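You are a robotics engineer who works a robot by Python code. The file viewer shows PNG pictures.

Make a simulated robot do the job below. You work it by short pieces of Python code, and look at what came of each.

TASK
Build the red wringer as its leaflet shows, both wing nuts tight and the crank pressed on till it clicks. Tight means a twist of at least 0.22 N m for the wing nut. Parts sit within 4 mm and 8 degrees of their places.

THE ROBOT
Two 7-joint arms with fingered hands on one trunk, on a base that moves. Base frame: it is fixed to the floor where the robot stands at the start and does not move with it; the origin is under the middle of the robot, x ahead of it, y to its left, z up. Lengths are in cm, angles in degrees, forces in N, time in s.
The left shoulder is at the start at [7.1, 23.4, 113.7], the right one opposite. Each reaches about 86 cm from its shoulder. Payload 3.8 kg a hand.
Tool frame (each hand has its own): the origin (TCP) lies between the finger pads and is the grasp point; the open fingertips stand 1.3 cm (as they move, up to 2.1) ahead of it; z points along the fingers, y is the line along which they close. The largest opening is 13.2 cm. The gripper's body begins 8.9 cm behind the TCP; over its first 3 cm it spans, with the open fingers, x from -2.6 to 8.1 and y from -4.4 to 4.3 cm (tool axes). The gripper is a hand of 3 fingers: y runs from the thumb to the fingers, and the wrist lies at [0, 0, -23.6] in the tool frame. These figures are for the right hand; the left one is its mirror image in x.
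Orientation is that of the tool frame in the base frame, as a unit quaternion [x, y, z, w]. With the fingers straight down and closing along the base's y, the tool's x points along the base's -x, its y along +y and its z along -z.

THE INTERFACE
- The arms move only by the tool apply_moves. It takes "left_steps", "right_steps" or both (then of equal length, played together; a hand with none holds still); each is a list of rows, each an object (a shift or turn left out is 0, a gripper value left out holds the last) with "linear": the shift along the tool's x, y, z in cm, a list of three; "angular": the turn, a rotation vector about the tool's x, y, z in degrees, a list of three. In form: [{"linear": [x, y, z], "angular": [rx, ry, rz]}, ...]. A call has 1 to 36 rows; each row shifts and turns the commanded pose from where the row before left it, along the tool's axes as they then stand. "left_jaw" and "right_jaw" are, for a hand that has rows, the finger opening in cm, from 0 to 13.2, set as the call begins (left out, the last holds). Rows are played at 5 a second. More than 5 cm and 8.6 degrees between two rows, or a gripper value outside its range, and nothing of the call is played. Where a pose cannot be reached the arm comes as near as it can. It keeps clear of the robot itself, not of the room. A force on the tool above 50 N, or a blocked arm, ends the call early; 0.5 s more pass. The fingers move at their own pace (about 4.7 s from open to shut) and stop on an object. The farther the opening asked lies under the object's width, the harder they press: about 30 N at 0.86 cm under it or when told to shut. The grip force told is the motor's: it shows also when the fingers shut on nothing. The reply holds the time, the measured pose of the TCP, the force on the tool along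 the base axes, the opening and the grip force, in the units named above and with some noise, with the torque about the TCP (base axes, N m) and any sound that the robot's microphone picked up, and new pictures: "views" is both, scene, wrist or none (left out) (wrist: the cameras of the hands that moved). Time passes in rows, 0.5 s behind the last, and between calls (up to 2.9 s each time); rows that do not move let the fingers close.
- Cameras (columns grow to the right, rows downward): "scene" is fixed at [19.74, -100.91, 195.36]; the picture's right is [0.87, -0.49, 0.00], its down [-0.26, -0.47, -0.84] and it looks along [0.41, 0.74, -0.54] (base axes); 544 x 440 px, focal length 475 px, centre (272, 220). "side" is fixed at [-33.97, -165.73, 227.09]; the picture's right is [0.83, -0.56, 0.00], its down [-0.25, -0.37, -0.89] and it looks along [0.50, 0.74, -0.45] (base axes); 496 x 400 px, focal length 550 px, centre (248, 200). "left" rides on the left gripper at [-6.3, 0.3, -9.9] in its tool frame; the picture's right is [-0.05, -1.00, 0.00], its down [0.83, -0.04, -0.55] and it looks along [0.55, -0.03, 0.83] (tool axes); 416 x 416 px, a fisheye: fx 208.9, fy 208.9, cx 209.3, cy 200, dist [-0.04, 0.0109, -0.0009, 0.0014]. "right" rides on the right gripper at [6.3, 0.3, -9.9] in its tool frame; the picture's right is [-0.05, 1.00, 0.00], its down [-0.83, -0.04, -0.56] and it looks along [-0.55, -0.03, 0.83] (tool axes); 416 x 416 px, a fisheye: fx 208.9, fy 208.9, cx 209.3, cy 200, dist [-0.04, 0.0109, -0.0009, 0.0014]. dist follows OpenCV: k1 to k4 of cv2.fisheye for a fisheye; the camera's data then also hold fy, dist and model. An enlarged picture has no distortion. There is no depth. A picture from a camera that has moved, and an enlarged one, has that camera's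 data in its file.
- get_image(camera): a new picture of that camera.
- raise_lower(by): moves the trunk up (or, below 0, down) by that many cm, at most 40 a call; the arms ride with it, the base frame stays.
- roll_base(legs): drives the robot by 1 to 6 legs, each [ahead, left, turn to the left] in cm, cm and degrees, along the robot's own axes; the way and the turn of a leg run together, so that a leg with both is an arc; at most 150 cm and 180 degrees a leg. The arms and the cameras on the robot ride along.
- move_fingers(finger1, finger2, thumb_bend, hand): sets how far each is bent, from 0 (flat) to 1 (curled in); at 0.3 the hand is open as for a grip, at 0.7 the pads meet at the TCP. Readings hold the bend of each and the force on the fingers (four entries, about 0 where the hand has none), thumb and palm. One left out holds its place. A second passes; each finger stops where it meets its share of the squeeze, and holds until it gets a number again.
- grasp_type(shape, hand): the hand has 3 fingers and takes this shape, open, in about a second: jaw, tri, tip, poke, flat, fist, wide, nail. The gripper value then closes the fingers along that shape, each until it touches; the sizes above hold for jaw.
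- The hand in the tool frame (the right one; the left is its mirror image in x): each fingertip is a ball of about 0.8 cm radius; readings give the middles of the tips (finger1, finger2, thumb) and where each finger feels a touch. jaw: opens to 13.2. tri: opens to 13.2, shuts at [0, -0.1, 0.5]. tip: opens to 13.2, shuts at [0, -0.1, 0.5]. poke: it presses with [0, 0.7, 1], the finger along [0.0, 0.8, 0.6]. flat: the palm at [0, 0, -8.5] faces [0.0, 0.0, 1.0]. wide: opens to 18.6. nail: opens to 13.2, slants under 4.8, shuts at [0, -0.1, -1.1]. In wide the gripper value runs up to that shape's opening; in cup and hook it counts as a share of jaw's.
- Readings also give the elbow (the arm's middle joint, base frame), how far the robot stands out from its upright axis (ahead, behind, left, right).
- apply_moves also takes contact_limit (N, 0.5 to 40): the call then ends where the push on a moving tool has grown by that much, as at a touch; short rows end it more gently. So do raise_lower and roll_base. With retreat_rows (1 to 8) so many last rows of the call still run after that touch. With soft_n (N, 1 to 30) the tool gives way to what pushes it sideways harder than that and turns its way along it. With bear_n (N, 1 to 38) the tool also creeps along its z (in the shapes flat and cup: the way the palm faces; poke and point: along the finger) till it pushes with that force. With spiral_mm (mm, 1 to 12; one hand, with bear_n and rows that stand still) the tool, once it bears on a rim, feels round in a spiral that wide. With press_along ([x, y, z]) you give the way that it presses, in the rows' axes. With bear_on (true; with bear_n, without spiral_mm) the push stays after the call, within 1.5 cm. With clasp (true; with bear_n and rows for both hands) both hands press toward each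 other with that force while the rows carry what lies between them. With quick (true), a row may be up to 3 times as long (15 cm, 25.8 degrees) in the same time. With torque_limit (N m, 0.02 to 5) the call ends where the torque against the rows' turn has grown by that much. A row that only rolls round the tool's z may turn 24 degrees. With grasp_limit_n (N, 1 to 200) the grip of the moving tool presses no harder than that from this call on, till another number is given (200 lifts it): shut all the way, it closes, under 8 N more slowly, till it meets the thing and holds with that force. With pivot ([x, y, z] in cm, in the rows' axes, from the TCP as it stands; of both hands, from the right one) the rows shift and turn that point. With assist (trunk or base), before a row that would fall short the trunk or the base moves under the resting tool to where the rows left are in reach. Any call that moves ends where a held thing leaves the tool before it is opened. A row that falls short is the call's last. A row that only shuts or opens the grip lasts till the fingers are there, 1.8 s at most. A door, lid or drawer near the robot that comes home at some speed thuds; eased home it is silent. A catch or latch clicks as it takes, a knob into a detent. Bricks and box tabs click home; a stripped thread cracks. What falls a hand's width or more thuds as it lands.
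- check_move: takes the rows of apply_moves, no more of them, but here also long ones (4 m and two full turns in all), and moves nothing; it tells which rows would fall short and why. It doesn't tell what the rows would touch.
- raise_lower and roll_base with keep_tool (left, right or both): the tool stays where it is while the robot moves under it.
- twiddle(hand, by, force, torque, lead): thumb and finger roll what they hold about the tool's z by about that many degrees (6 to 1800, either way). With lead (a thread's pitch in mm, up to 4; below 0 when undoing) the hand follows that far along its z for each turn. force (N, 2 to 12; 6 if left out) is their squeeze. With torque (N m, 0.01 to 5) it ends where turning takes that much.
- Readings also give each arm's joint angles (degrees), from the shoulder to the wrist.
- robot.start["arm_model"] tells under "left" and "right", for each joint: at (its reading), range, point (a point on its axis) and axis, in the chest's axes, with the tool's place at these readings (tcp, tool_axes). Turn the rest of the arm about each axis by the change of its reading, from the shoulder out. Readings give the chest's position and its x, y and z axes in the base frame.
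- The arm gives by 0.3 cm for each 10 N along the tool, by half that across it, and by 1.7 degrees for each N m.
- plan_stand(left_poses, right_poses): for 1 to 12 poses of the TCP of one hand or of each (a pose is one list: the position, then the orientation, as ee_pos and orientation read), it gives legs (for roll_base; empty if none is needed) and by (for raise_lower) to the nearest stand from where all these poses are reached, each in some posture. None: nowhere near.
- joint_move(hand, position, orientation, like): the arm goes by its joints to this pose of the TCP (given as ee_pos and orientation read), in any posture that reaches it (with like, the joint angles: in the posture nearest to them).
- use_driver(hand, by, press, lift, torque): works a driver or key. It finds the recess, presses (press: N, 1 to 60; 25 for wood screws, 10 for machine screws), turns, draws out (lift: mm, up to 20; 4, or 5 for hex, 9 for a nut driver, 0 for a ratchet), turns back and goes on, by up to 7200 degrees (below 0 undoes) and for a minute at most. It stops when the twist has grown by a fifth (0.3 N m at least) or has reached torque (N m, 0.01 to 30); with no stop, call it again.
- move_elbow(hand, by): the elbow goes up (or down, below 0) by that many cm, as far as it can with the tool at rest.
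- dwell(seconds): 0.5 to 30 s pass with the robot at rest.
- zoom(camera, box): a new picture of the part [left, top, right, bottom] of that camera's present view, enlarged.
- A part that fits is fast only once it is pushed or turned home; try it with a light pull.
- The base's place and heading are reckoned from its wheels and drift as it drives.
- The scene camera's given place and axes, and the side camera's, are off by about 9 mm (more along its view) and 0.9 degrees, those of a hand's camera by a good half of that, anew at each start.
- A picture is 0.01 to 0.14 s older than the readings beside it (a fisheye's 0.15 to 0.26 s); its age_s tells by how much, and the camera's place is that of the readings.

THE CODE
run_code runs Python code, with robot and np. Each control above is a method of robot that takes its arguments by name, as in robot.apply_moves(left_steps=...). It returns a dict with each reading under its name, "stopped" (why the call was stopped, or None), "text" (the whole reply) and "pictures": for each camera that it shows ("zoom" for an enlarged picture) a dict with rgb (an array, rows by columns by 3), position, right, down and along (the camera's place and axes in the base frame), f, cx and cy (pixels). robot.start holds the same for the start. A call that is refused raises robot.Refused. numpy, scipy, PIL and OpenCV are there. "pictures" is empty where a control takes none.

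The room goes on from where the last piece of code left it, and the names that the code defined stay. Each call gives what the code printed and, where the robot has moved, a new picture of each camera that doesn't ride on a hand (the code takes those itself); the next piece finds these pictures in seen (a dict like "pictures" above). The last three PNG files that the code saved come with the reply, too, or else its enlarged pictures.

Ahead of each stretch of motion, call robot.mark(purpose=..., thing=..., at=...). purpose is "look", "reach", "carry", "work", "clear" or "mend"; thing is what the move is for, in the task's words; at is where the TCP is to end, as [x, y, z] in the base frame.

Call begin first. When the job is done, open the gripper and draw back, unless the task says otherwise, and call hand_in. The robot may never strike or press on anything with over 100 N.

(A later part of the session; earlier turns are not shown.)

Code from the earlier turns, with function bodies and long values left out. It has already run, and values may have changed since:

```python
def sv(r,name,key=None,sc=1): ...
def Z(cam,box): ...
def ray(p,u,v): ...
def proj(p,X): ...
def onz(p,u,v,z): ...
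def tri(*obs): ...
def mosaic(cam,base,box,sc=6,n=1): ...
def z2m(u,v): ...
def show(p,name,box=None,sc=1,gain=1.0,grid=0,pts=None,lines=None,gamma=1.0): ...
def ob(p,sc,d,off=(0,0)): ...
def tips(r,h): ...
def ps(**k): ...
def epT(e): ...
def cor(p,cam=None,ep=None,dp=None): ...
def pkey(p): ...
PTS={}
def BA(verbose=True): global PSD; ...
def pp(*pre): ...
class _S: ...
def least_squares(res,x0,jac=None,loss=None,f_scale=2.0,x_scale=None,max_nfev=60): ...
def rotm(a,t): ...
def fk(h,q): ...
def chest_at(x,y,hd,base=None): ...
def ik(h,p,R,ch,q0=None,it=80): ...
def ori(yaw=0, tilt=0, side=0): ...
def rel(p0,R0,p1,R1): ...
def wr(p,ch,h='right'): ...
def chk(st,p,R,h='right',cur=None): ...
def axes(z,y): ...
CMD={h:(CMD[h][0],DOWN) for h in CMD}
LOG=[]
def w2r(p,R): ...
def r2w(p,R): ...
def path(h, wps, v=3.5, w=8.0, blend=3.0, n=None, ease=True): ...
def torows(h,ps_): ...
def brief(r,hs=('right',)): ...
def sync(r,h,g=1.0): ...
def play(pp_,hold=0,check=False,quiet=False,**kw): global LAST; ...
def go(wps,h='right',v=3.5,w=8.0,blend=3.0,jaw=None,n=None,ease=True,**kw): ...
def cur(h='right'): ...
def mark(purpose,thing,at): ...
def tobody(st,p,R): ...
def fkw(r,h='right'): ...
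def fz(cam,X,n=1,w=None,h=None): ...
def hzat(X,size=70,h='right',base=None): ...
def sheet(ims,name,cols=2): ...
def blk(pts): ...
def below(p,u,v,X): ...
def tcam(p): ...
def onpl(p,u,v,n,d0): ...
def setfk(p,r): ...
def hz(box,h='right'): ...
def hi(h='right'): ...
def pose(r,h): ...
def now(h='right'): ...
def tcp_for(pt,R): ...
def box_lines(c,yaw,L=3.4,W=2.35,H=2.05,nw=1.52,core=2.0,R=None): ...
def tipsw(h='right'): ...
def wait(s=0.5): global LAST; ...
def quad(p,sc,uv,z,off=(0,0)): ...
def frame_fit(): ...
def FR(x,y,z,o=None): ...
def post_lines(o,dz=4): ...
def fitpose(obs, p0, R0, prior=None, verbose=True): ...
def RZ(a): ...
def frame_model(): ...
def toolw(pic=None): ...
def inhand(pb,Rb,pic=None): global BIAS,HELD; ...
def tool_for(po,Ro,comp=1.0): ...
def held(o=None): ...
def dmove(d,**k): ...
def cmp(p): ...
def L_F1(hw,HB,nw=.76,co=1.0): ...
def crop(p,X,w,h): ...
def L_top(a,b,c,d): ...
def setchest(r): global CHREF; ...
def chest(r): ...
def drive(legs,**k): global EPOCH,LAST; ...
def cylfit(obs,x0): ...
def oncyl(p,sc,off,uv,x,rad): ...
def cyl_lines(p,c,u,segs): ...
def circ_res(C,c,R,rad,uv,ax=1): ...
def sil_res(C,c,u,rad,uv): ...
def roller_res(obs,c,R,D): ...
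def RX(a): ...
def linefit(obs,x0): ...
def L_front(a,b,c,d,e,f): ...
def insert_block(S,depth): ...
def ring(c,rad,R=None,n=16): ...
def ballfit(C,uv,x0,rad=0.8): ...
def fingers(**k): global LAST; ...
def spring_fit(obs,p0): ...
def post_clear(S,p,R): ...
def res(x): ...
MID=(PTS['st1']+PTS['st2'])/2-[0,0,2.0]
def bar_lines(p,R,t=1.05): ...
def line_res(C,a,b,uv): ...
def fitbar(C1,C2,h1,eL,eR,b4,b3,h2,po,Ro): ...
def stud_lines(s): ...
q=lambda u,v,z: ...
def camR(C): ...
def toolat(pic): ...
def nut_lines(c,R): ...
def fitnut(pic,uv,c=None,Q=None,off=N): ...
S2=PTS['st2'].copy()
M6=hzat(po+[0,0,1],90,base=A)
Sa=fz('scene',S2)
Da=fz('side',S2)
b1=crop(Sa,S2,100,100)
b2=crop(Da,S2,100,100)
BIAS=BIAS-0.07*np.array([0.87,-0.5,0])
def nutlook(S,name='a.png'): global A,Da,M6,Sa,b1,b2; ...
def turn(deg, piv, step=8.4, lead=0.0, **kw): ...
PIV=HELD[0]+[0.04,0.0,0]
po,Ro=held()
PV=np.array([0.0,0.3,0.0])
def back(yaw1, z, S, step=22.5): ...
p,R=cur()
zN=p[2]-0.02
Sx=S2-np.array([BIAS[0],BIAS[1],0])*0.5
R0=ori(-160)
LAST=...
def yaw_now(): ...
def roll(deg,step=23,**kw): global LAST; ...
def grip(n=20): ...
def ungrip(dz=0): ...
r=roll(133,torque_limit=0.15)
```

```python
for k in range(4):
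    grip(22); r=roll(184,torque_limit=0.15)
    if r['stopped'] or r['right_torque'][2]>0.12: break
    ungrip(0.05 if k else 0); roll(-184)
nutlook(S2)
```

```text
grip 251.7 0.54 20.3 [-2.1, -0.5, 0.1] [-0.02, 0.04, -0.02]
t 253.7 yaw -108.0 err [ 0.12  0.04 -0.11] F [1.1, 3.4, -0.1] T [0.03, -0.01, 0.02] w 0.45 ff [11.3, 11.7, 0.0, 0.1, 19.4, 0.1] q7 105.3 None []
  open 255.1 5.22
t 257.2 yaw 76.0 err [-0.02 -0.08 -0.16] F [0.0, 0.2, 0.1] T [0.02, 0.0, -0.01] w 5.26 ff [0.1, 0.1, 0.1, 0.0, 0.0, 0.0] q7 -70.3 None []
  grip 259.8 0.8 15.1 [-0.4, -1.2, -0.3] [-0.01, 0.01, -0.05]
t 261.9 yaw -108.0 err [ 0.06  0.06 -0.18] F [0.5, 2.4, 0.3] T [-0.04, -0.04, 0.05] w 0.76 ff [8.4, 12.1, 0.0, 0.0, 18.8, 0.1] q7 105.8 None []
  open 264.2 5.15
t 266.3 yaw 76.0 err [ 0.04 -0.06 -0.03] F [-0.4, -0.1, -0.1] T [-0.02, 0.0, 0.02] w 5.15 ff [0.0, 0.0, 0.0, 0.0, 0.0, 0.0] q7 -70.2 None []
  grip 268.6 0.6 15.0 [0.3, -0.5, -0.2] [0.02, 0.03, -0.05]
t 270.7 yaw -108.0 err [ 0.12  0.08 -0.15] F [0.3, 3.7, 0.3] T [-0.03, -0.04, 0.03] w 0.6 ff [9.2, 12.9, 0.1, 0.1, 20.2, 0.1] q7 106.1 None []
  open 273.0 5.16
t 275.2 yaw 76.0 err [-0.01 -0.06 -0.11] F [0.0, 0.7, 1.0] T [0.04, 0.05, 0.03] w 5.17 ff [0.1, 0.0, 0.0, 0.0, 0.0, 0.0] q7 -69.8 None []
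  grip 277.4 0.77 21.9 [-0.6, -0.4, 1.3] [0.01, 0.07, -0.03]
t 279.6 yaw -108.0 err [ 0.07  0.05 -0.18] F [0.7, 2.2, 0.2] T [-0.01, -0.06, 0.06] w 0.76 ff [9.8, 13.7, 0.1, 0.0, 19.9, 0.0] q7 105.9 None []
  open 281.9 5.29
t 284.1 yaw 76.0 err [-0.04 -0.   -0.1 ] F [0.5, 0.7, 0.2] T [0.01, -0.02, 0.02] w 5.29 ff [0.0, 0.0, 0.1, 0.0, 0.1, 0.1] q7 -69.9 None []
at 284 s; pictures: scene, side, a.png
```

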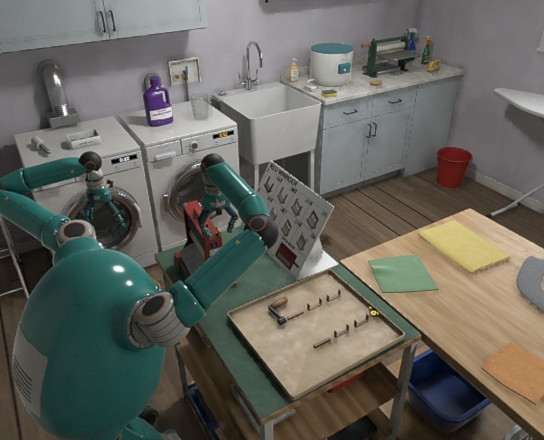

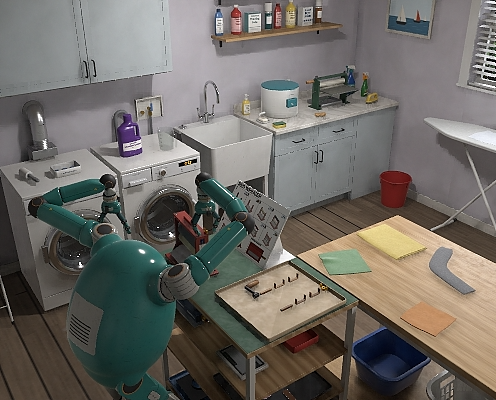

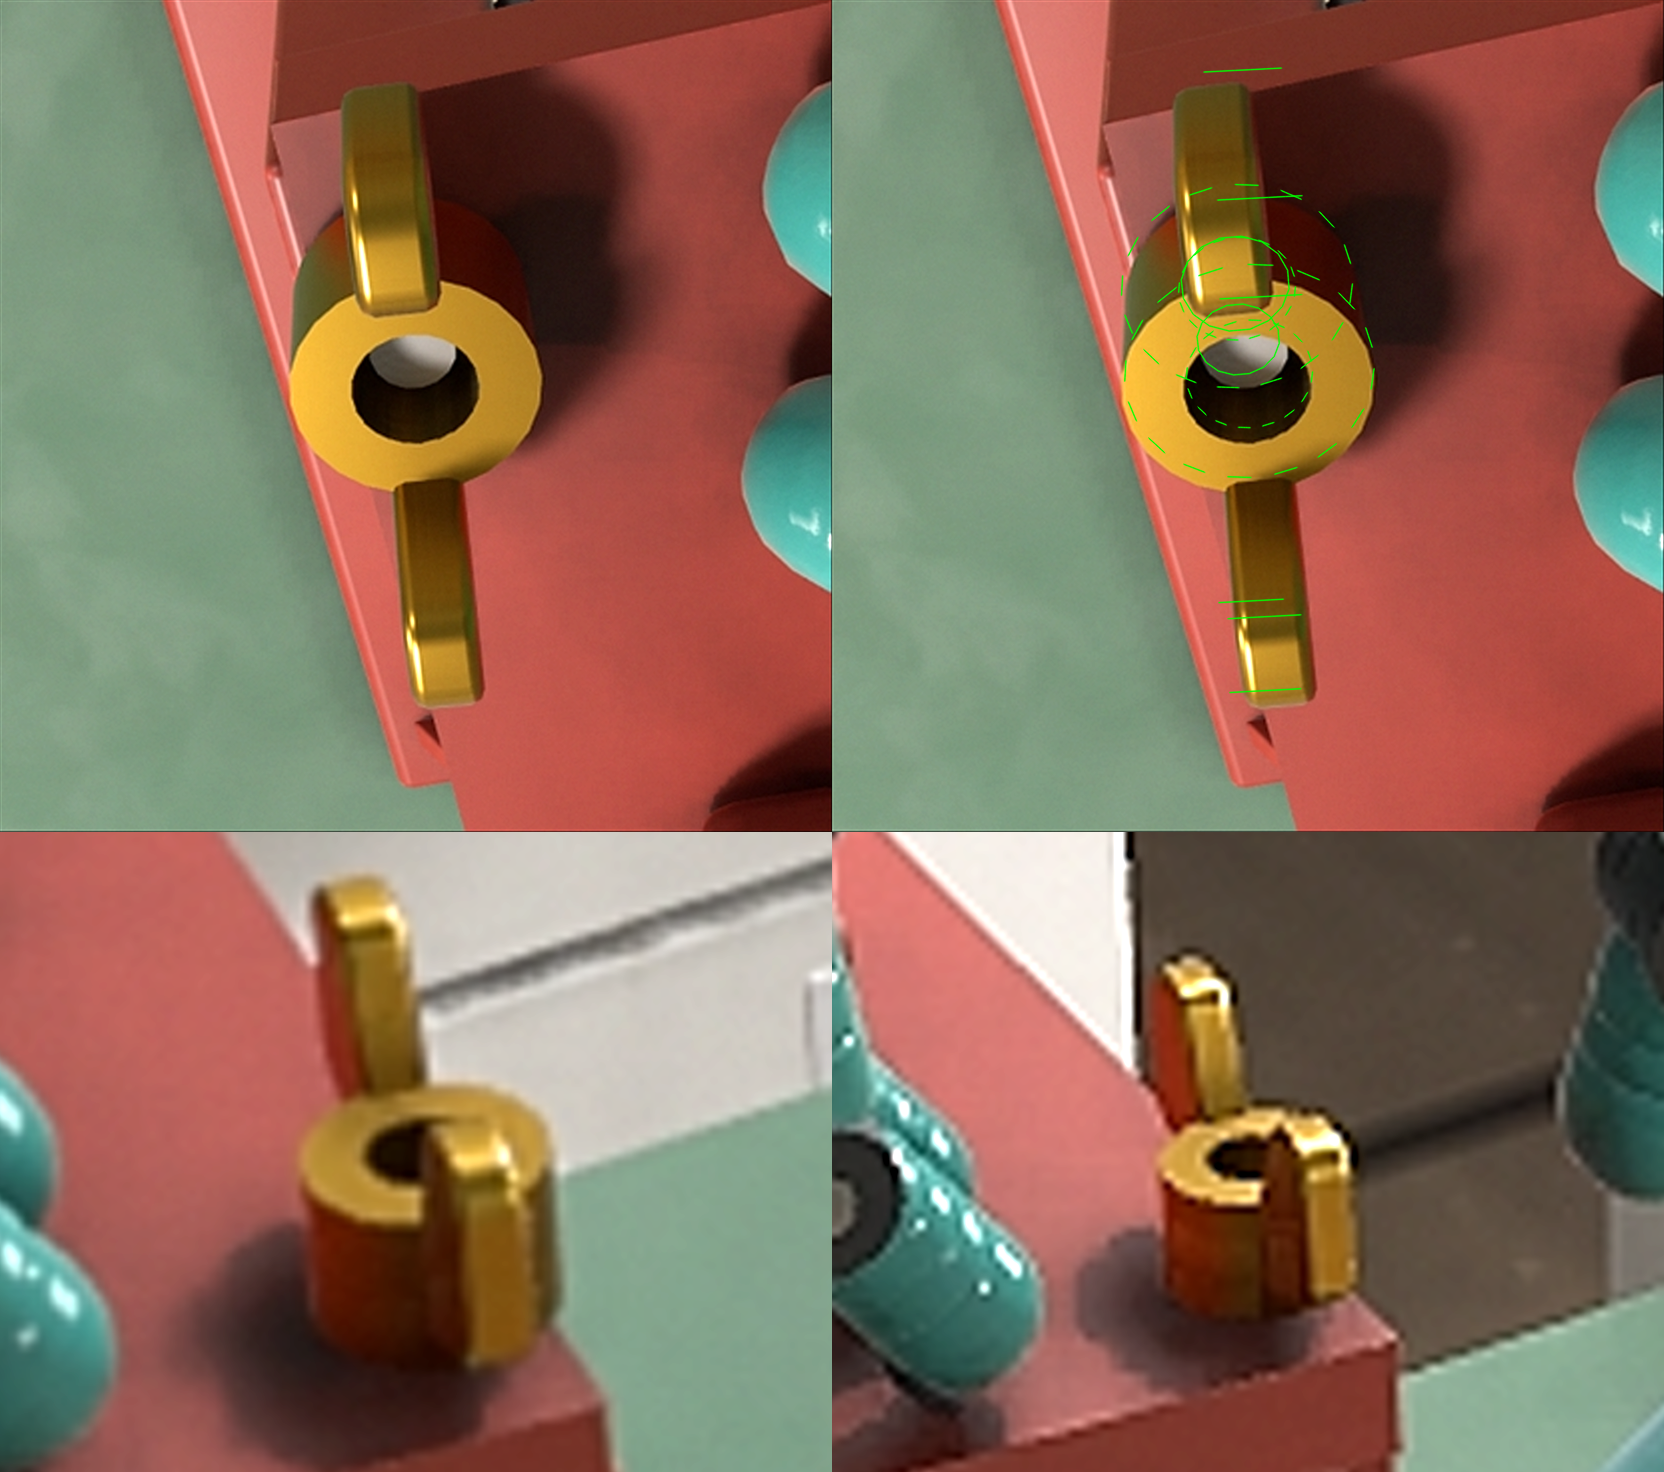

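```python
for k in range(3):
    grip(30); r=roll(184,step=14,torque_limit=0.18)
    if r['stopped'] or r['right_torque'][2]>0.12: break
    ungrip(0); roll(-184)
nutlook(S2)
```

```text
grip 286.8 0.86 29.3 [1.9, -2.0, -0.6] [0.01, -0.03, -0.02]
t 290.0 yaw -108.0 err [ 0.04  0.02 -0.18] F [-0.6, 3.9, 0.7] T [0.02, -0.02, 0.08] w 0.83 ff [12.3, 15.3, 0.0, 0.1, 26.6, 0.1] q7 106.3 None []
  open 291.3 5.24
t 293.4 yaw 76.0 err [ 0.04 -0.07 -0.19] F [-0.5, -0.1, 0.8] T [0.0, 0.01, 0.01] w 5.26 ff [0.0, 0.0, 0.0, 0.1, 0.0, 0.0] q7 -70.1 None []
  grip 296.3 0.77 24.3 [0.9, -1.7, 0.0] [0.0, -0.03, 0.04]
t 299.7 yaw -95.5 err [ 0.02  0.12 -0.23] F [1.3, 1.7, -0.5] T [-0.01, -0.03, 0.08] w 0.7 ff [12.0, 16.1, 0.0, 0.0, 25.7, 0.0] q7 94.7 stopped in row 14 (right hand): the torque grew by the amount asked; the commanded pose is now the measured one []
at 300 s; pictures: scene, side, a.png
```

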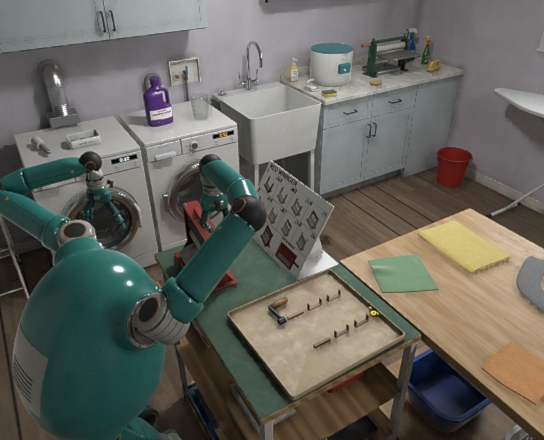

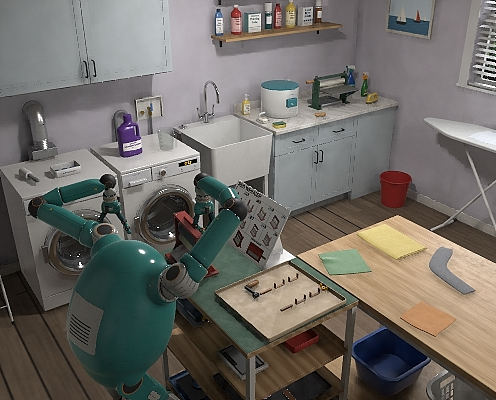

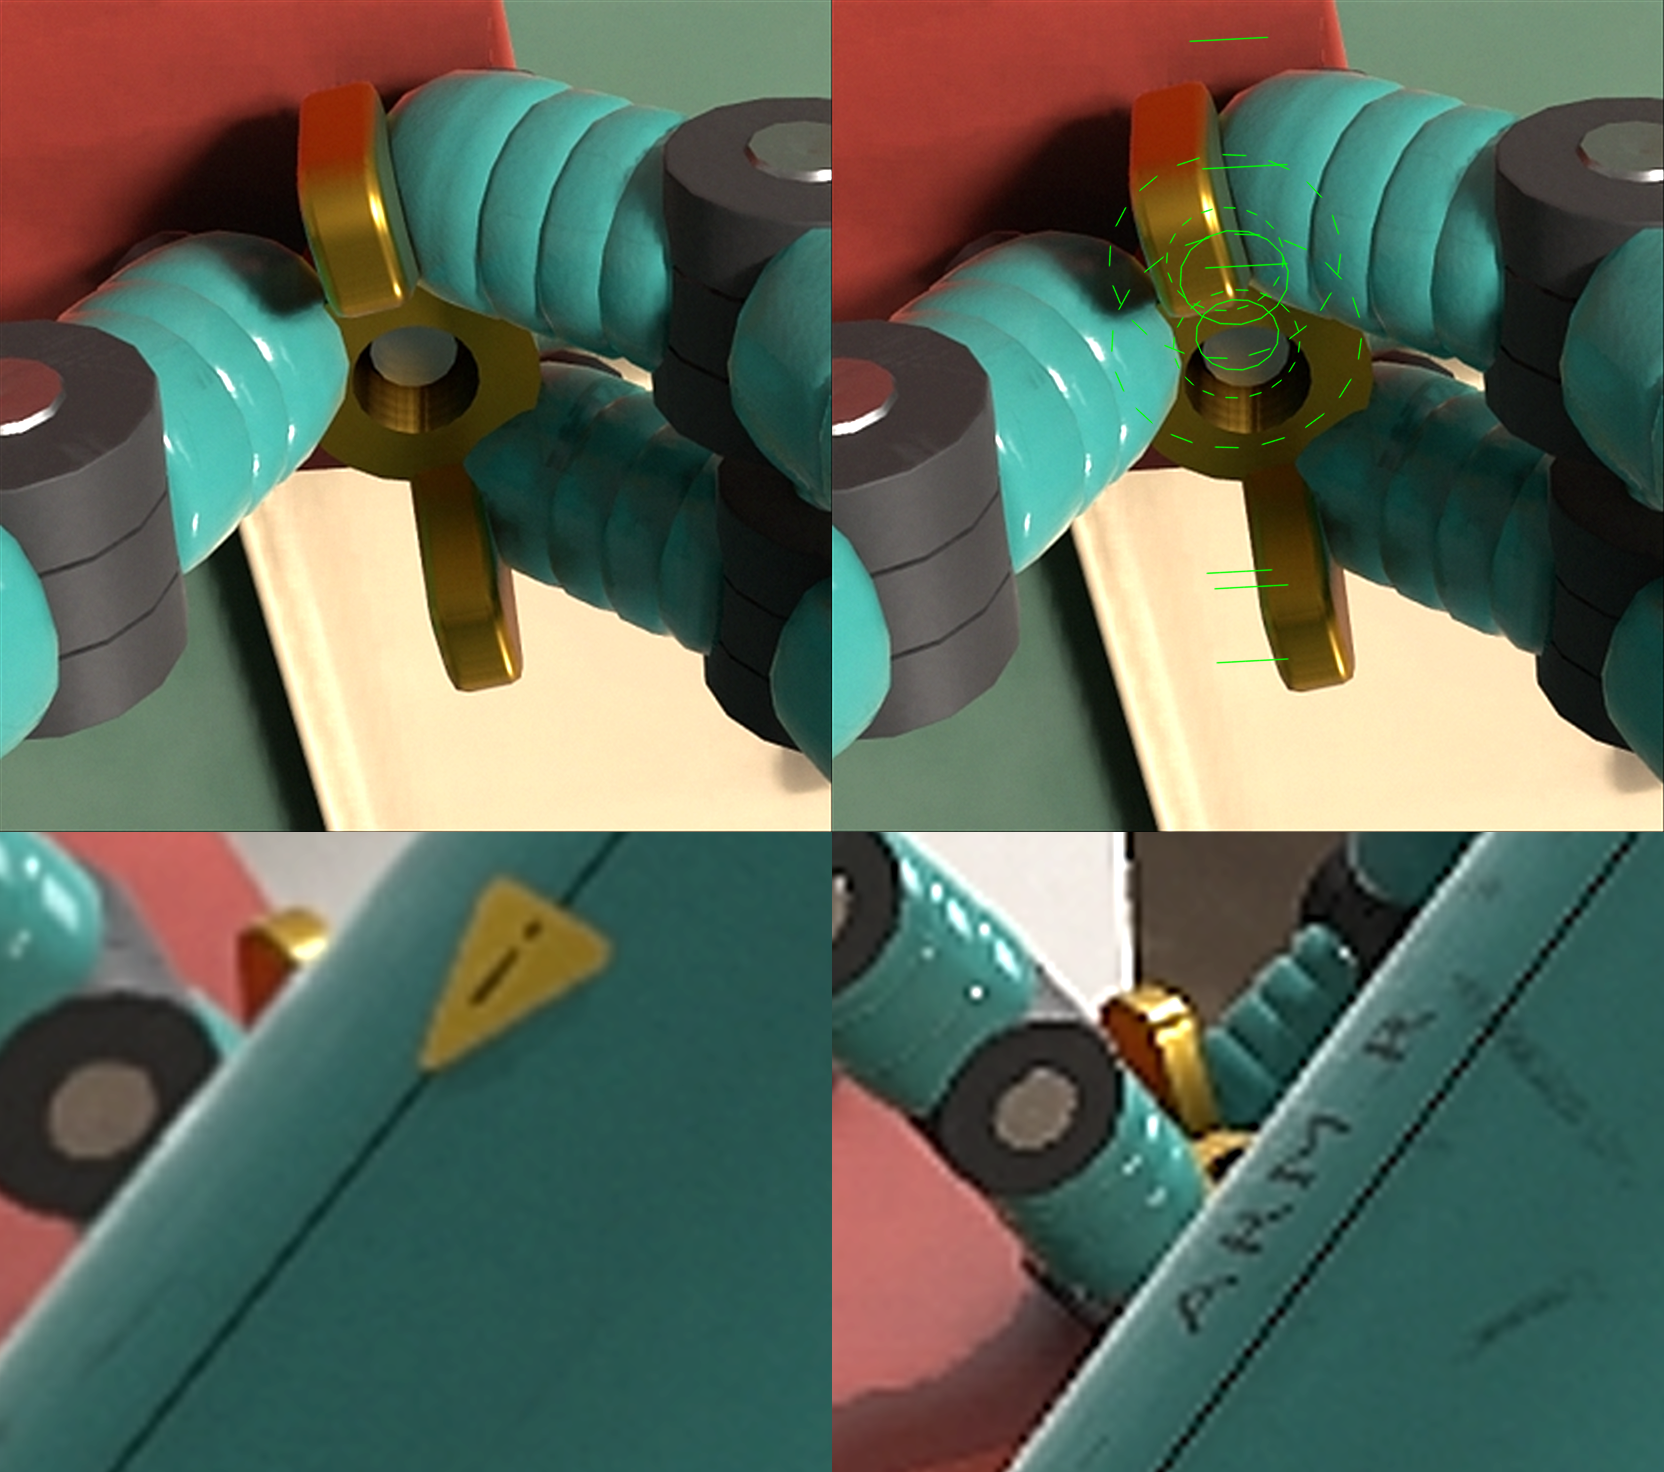

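```python
sync(LAST,'right')
r=roll(30,step=2,torque_limit=0.27)
print(r['text'])
nutlook(S2)
```

```text
t 302.5 yaw -105.6 err [0.05 0.11 0.05] F [-0.5, 1.2, -0.1] T [-0.05, -0.03, 0.23] w 0.73 ff [9.3, 18.9, 0.1, 0.1, 27.1, 0.0] q7 104.3 stopped in row 6 (right hand): the torque grew by the amount asked; the commanded pose is now the measured one []
time: 302.5
left_ee_pos: [36.28, 50.47, 103.97]
left_orientation: [-0.34, 0.941, -0.001, 0.0]
left_force: [0.3, 0.1, 0.3]
left_torque: [0.0, 0.01, -0.01]
left_grip_width: 13.19
left_grip_force: 0.0
left_shape: jaw
left_bend: [0.3, 0.3, 0.3]
left_finger forces: [0.0, 0.1, 0.0, 0.1, 0.0, 0.0]
left_fingertips: [[-1.23, 7.35, 0.51], [1.16, 7.41, 0.51], [-0.05, -7.47, 0.38]]
left_joint angles: [113.7, 137.0, -73.0, 135.9, -61.5, 98.2, -38.2]
left_elbow: [7.09, 54.27, 121.87]
right_ee_pos: [65.27, 17.55, 109.23]
right_orientation: [0.798, 0.602, 0.002, 0.001]
right_force: [-0.5, 1.2, -0.1]
right_torque: [-0.05, -0.03, 0.23]
right_grip_width: 0.73
right_grip_force: 29.2
right_shape: jaw
right_bend: [0.71, 0.66, 0.68]
right_finger forces: [9.3, 18.9, 0.1, 0.1, 27.1, 0.0]
right_fingertips: [[1.15, 0.69, 0.37], [-1.23, 1.46, 0.5], [-0.04, -1.03, 0.35]]
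right_touch: [[0.75, 0.27, 0.45], [-1.28, 1.0, 0.58], [0.06, -0.45, 0.41]]
right_joint angles: [144.9, 40.0, -92.9, 87.8, 126.2, -86.0, 104.3]
right_elbow: [62.0, -12.18, 133.13]
right joints allow a turn about the tool's z of: [90.0, -280.0]
trunk travel left (down, up): [-42.0, 6.2]
robot x, y, heading: [23.38, 3.85, 14.3]
stands out: [49.4, 28.0, 60.5, 31.5]
chest position: [26.01, 4.41, 112.27]
chest axes: [[0.9042, 0.2351, -0.3565], [-0.2517, 0.9678, -0.0001], [0.345, 0.0898, 0.9343]]
stops so far: 1
stopped in row 6 (right hand): the torque grew by the amount asked; the commanded pose is now the measured one
at 302 s; pictures: scene, side, a.png
```

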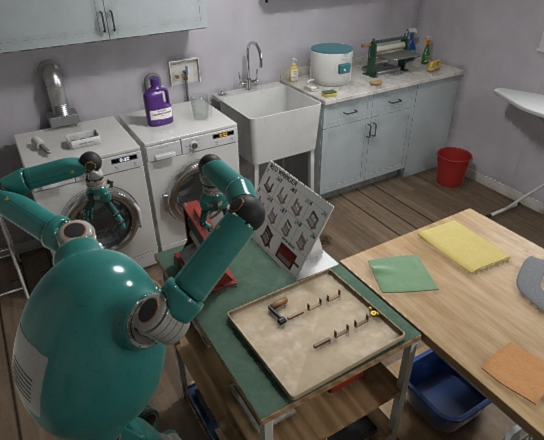

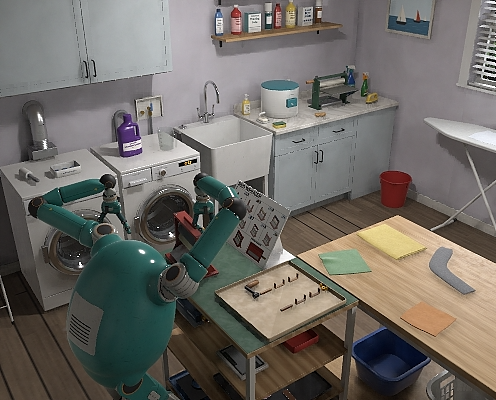

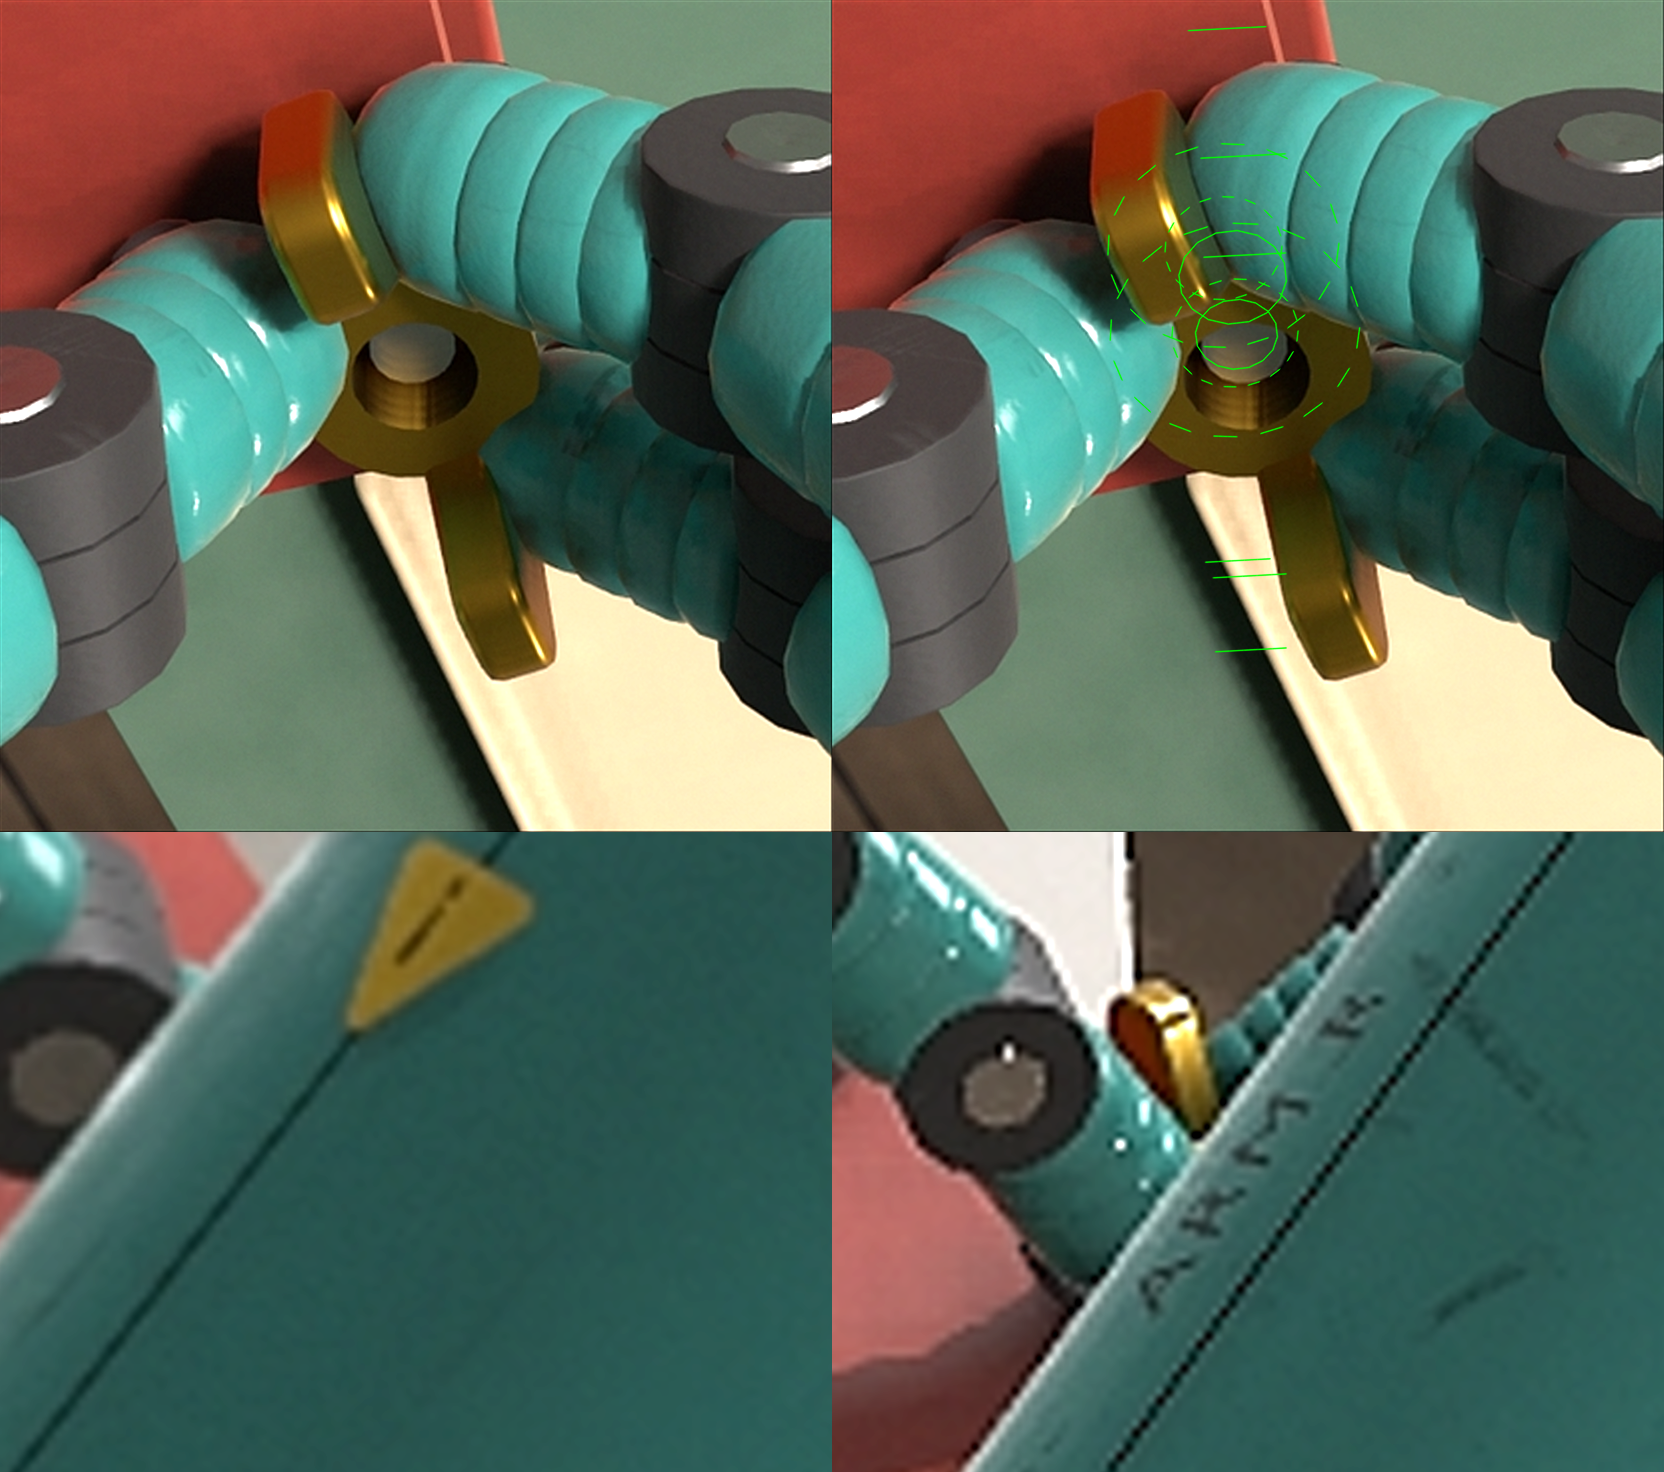

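```python
sync(LAST,'right')
r=roll(4.5,step=1.5,torque_limit=0.2)
r=robot.dwell(seconds=0.5); LAST=r; print(r['right_torque'],r['right_force'],r['right_finger forces'],[l for l in r['text'].split('\n') if 'sound' in l or 'mean' in l])
nutlook(S2)
```

```text
t 303.5 yaw -110.1 err [ 0.05  0.01 -0.02] F [1.6, 1.7, -0.5] T [-0.09, -0.14, 0.37] w 0.71 ff [7.0, 21.5, 0.1, 0.1, 26.4, 0.0] q7 108.4 None []
[-0.1, -0.09, 0.39] [0.4, 1.1, 1.6] [7.0, 21.5, 0.1, 0.0, 26.2, 0.1] ['left_mean force: [-0.05, -0.4, 0.03]', 'right_mean force: [0.49, 1.13, 0.57]']
at 304 s; pictures: scene, side, a.png
```

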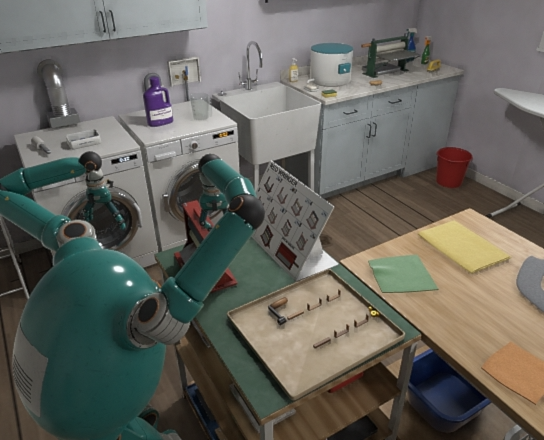

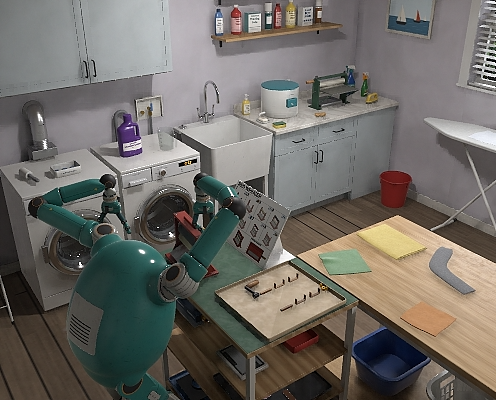

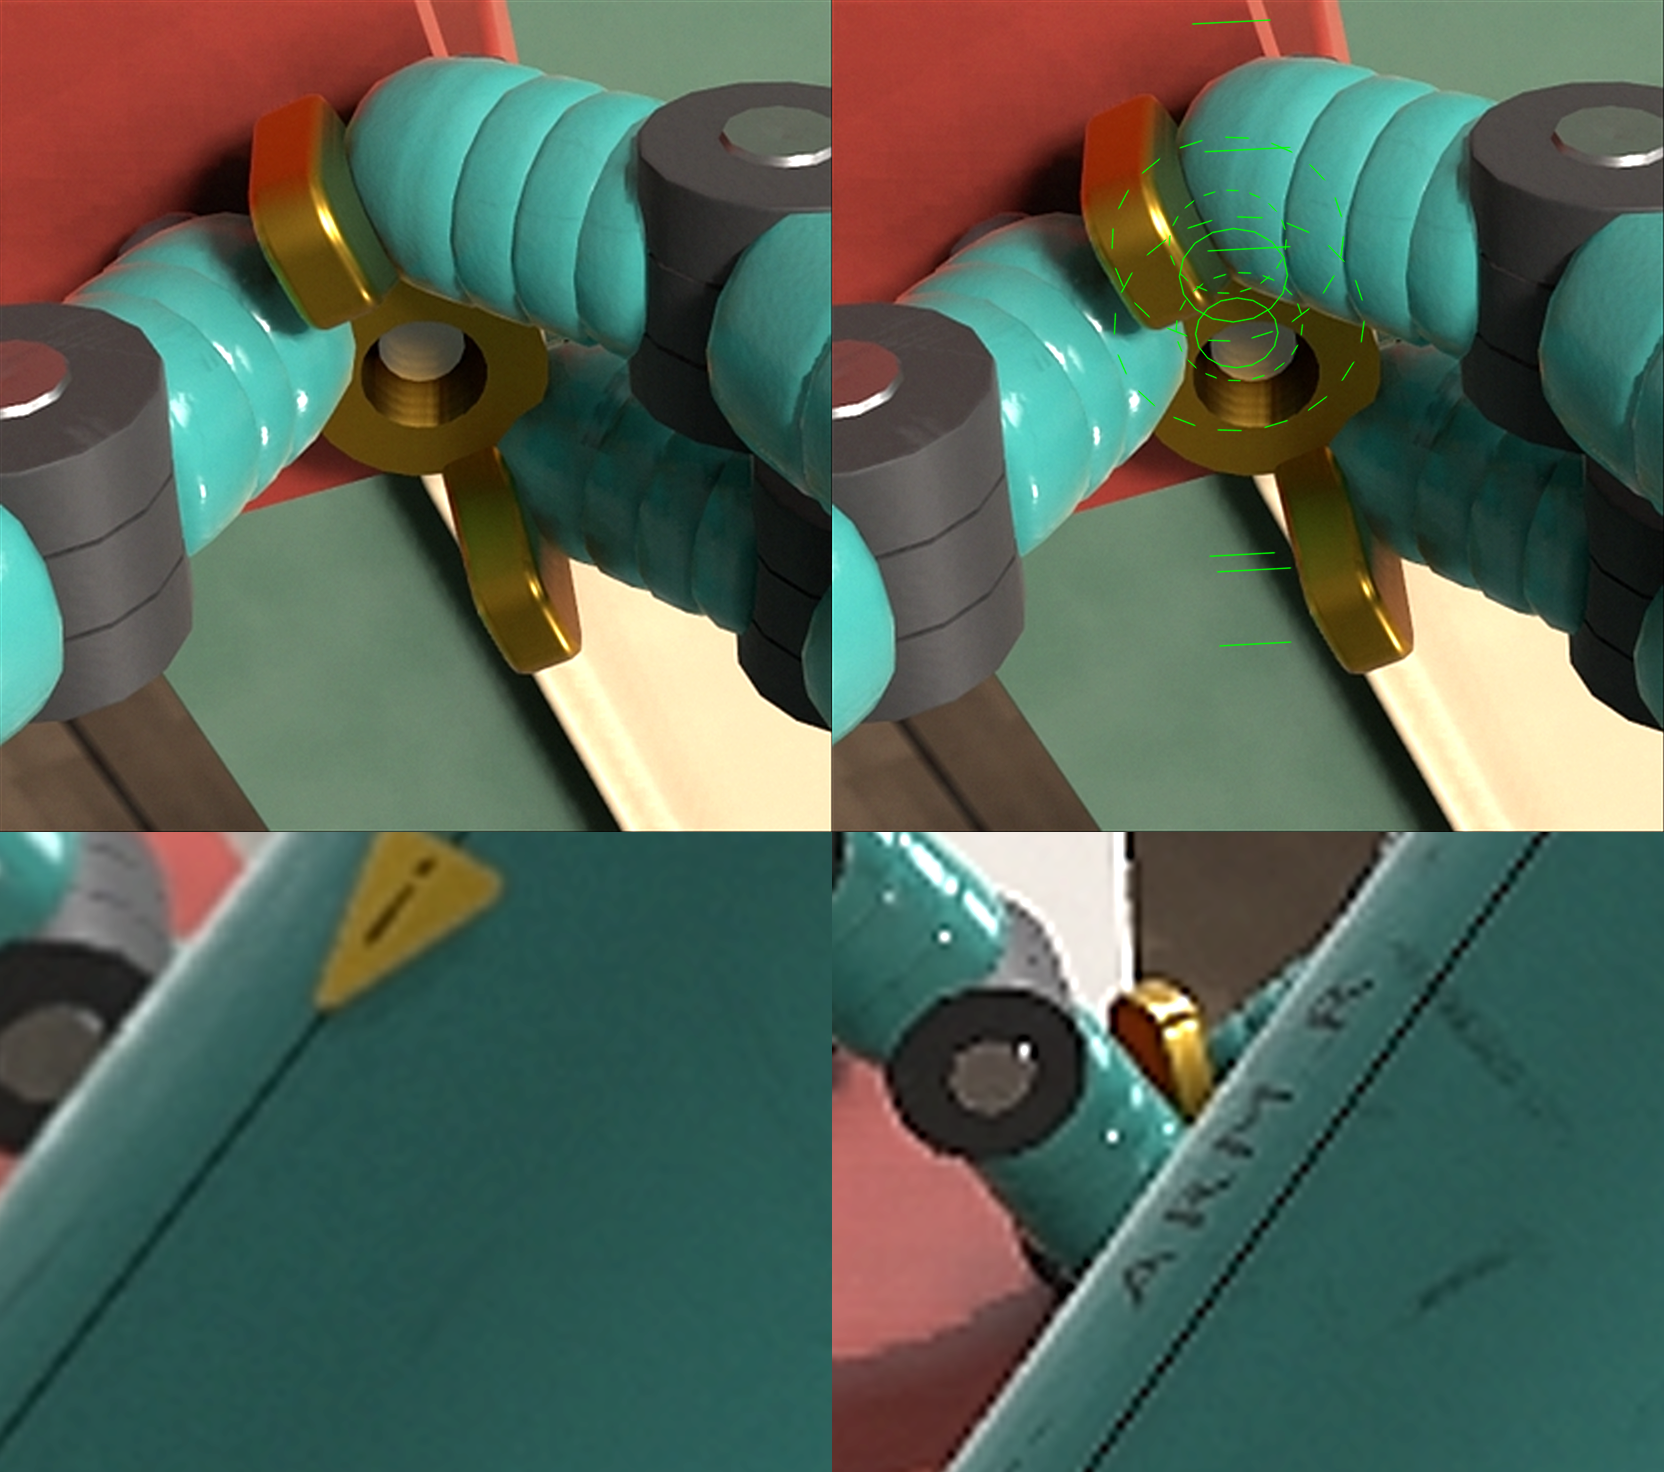

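```python
n2=PTS['n2'].copy()
Sn=fz('scene',n2); Dn=fz('side',n2)
bn1=crop(Sn,n2,140,140); bn2=crop(Dn,n2,140,140)
sheet([show(cor(Sn),None,box=bn1,sc=6,pts=[n2]),show(cor(Dn),None,box=bn2,sc=6,pts=[n2])],'a.png')
for yw in (-90,-45,0,45,90,135):
    print(yw,chk((23.4,3.9,42),*w2r(n2+[0,0,0.4],ori(yw)),cur=LAST)[:150])
```

```text
box [192, 145, 332, 285]
box [167, 124, 307, 264]
-90 every row is in reach
-45 every row is in reach
0 every row is in reach
45 every row is in reach
90 every row is in reach
135 every row is in reach
at 304 s; pictures: scene, side, a.png
```

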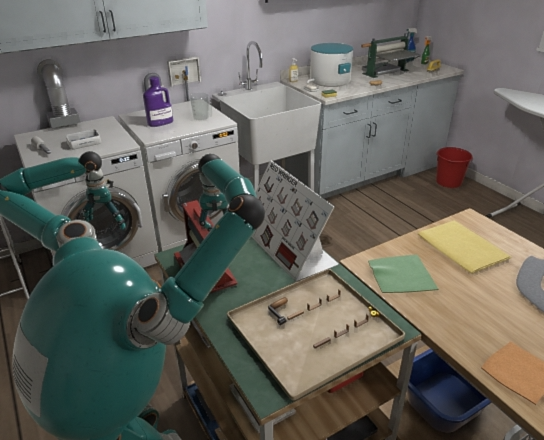

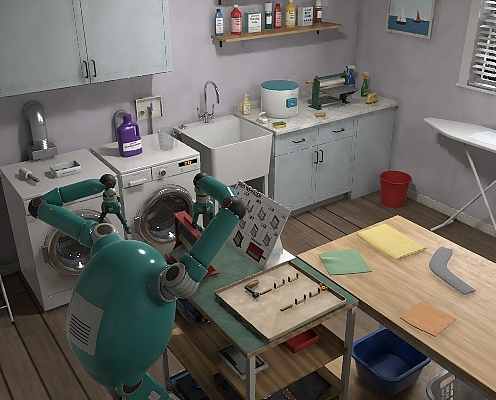

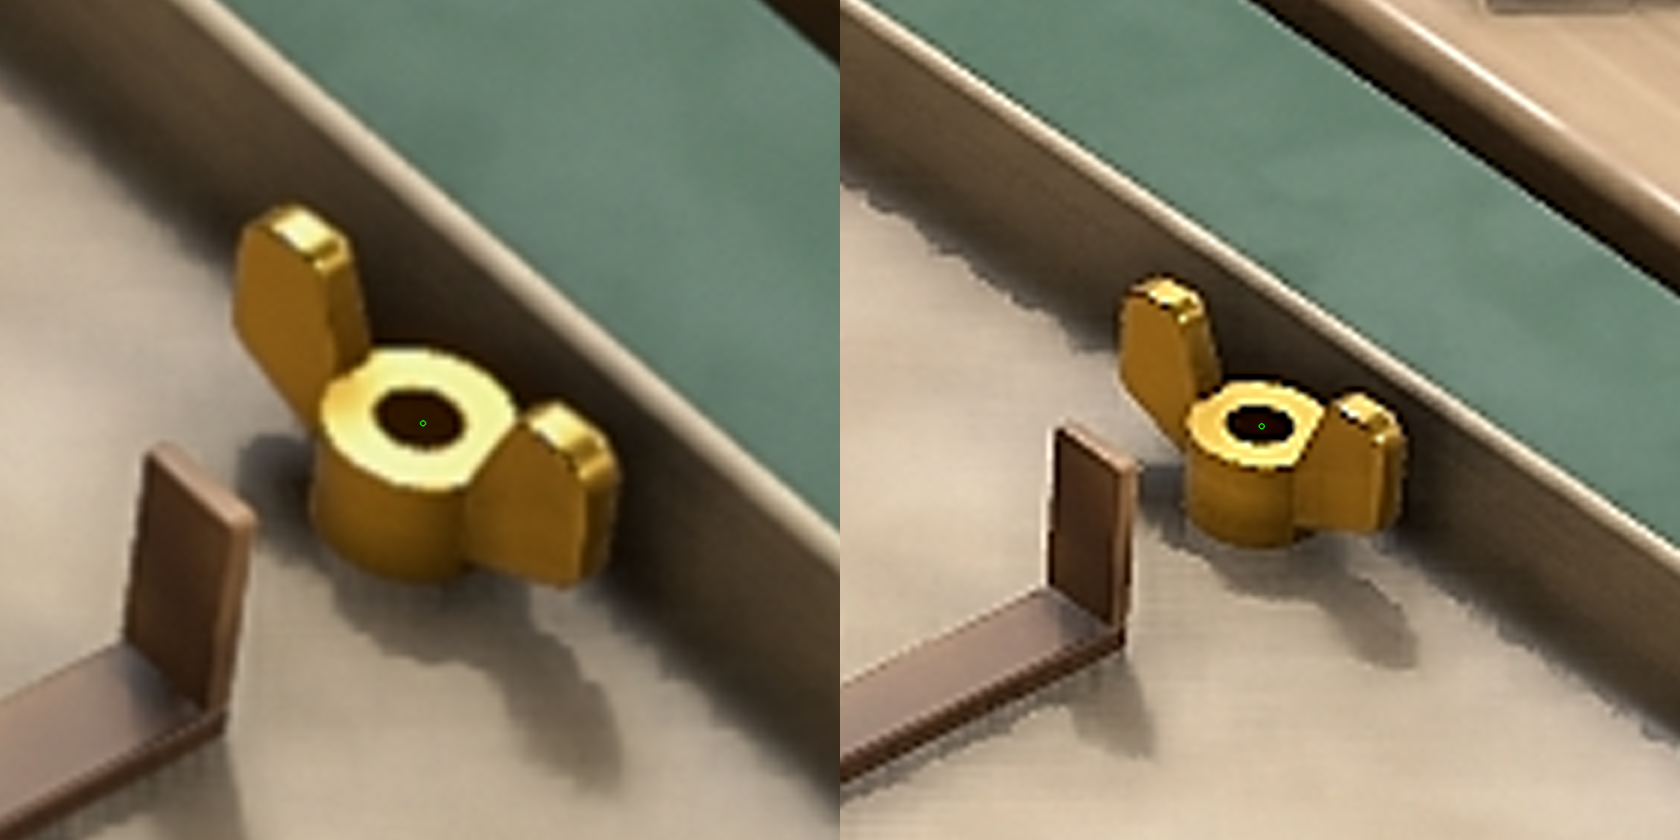

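```python
C=cor(Sn); q=lambda u,v,z:onz(C,u/6+bn1[0],v/6+bn1[1],z)
c=q(418,419,87.73); print('bore',c.round(2))
a,b=q(301,232,88.83),q(562,428,88.83); print(((a+b)/2-c).round(2),np.degrees(np.arctan2(*(a-b)[1::-1])).round(1))
for z in(88.05,88.25): print('rim',z,(q(175,0,z)-c).round(2),(q(500,278,z)-c).round(2),(q(840,560,z)-c).round(2))
print('post top',(q(160,447,89.3)-c).round(2),(q(243,518,89.3)-c).round(2),'base',(q(125,640,86.85)-c).round(2),(q(207,712,86.85)-c).round(2))
```

```text
bore [101.5  -20.31  87.73]
[-0.01 -0.01  1.1 ] 97.3
rim 88.05 [1.35 5.11 0.32] [1.55 0.78 0.32] [ 1.83 -3.48  0.32]
rim 88.25 [1.2  4.95 0.52] [1.4  0.63 0.52] [ 1.67 -3.62  0.52]
post top [-3.37 -0.31  1.57] [-3.3  -1.36  1.57] base [-3.36 -0.19 -0.88] [-3.3  -1.25 -0.88]
at 304 s; pictures: none, as the robot has not moved
```

```python
ux=np.array([np.cos(np.radians(97.3)),np.sin(np.radians(97.3)),0]); nn=np.array([-ux[1],ux[0],0])
def onwing(u,v,off=0.25):
    o,d=ray(C,u/6+bn1[0],v/6+bn1[1]); X=o+d*((c+off*nn-o)@nn)/(d@nn); return round((X-c)@ux,2),round((X-c)[2],2)
print([onwing(*x) for x in [(467,487),(522,424),(565,455),(582,487),(578,580),(565,588),(463,560)]])
print([onwing(*x) for x in [(335,375),(320,270),(268,218),(240,240),(235,325),(313,432)]])
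```

```text
[(np.float64(-0.83), np.float64(-0.05)), (np.float64(-1.31), np.float64(1.1)), (np.float64(-1.82), np.float64(1.11)), (np.float64(-2.05), np.float64(0.9)), (np.float64(-2.16), np.float64(-0.14)), (np.float64(-2.03), np.float64(-0.34)), (np.float64(-0.9), np.float64(-0.88))]
[(np.float64(0.78), np.float64(0.09)), (np.float64(1.1), np.float64(1.12)), (np.float64(1.75), np.float64(1.26)), (np.float64(2.03), np.float64(0.79)), (np.float64(1.96), np.float64(-0.2)), (np.float64(0.93), np.float64(-0.73))]
at 304 s; pictures: none, as the robot has not moved
```

```python
ob(Sn,6,{'n2':(418,419)},bn1[:2]); ob(Dn,6,{'n2':(419,424)},bn2[:2])
p,R=cur()
mark('clear','wing nut',p+[0,0,5])
r=go([],jaw=5.0,hold=1,quiet=True); print(r['right_grip_width'],r['right_torque'])
RN=ori(19.4)
wp=[(p+[0,0,5.5],R),(np.array([71,4,114.5]),ori(-60)),(np.array([85,-14,104.]),RN)]
go(wp,check=True)
mark('reach','wing nut',n2+[0,0,0.7])
r=go(wp)
r=drive([[0,0,27.7]],keep_tool='right')
Sa=fz('scene',MID+[0,-4,0]); Da=fz('side',MID+[0,0,-2])
sheet([show(cor(Sa),None,sc=1.8,gain=1.3,pts=[PTS['st1'],PTS['st2']+[0,0,0.4]]),show(cor(Da),None,sc=1.8,gain=1.3,pts=[PTS['st1'],PTS['st2']+[0,0,0.4]])],'b.png')
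```

```text
5.19 [-0.03, -0.01, -0.02]
{'right_steps': 20} every row is in reach
right fingertips at the last pose, as now bent (base frame): [[82.2, -12.1, 103.3], [84.5, -11.4, 103.3], [85.5, -18.2, 103.4]]
t 310.1 right pos [ 84.69 -14.28 103.98] err [-0.31 -0.28 -0.02] [ 0.   0.1 -0.6] F [-0.2, 0.2, 0.8] T [-0.01, 0.01, -0.01] w 5.17 gf 0.1 ff [0.0, 0.0, 0.0, 0.0, 0.0, 0.0]
   q [117.3, 78.6, -81.5, 83.9, 106.2, -97.0, -62.1] tips [[1.12, 3.33, 0.58], [-1.16, 3.3, 0.41], [0.02, -3.44, 0.41]] chest [26.0, 4.4, 112.3]
   extra {"right joints allow a turn about the tool's z of": [240.0, -110.0], 'stops so far': 1}
t 314.5 right pos [ 84.43 -15.12 103.91] err [0. 0. 0.] [0. 0. 0.] F [1.0, -0.1, 0.2] T [0.03, 0.01, 0.02] w 5.17 gf 0.1 ff [0.1, 0.1, 0.0, 0.0, 0.0, 0.1]
   q [114.1, 125.8, -84.5, 104.8, 107.4, -98.4, -61.7] tips [[1.12, 3.33, 0.58], [-1.16, 3.3, 0.41], [0.02, -3.44, 0.41]] chest [25.5, 5.43, 112.39]
   extra {'stops so far': 1}
[23.36, 3.68, 41.7]
at 314 s; pictures: scene, side, b.png
```

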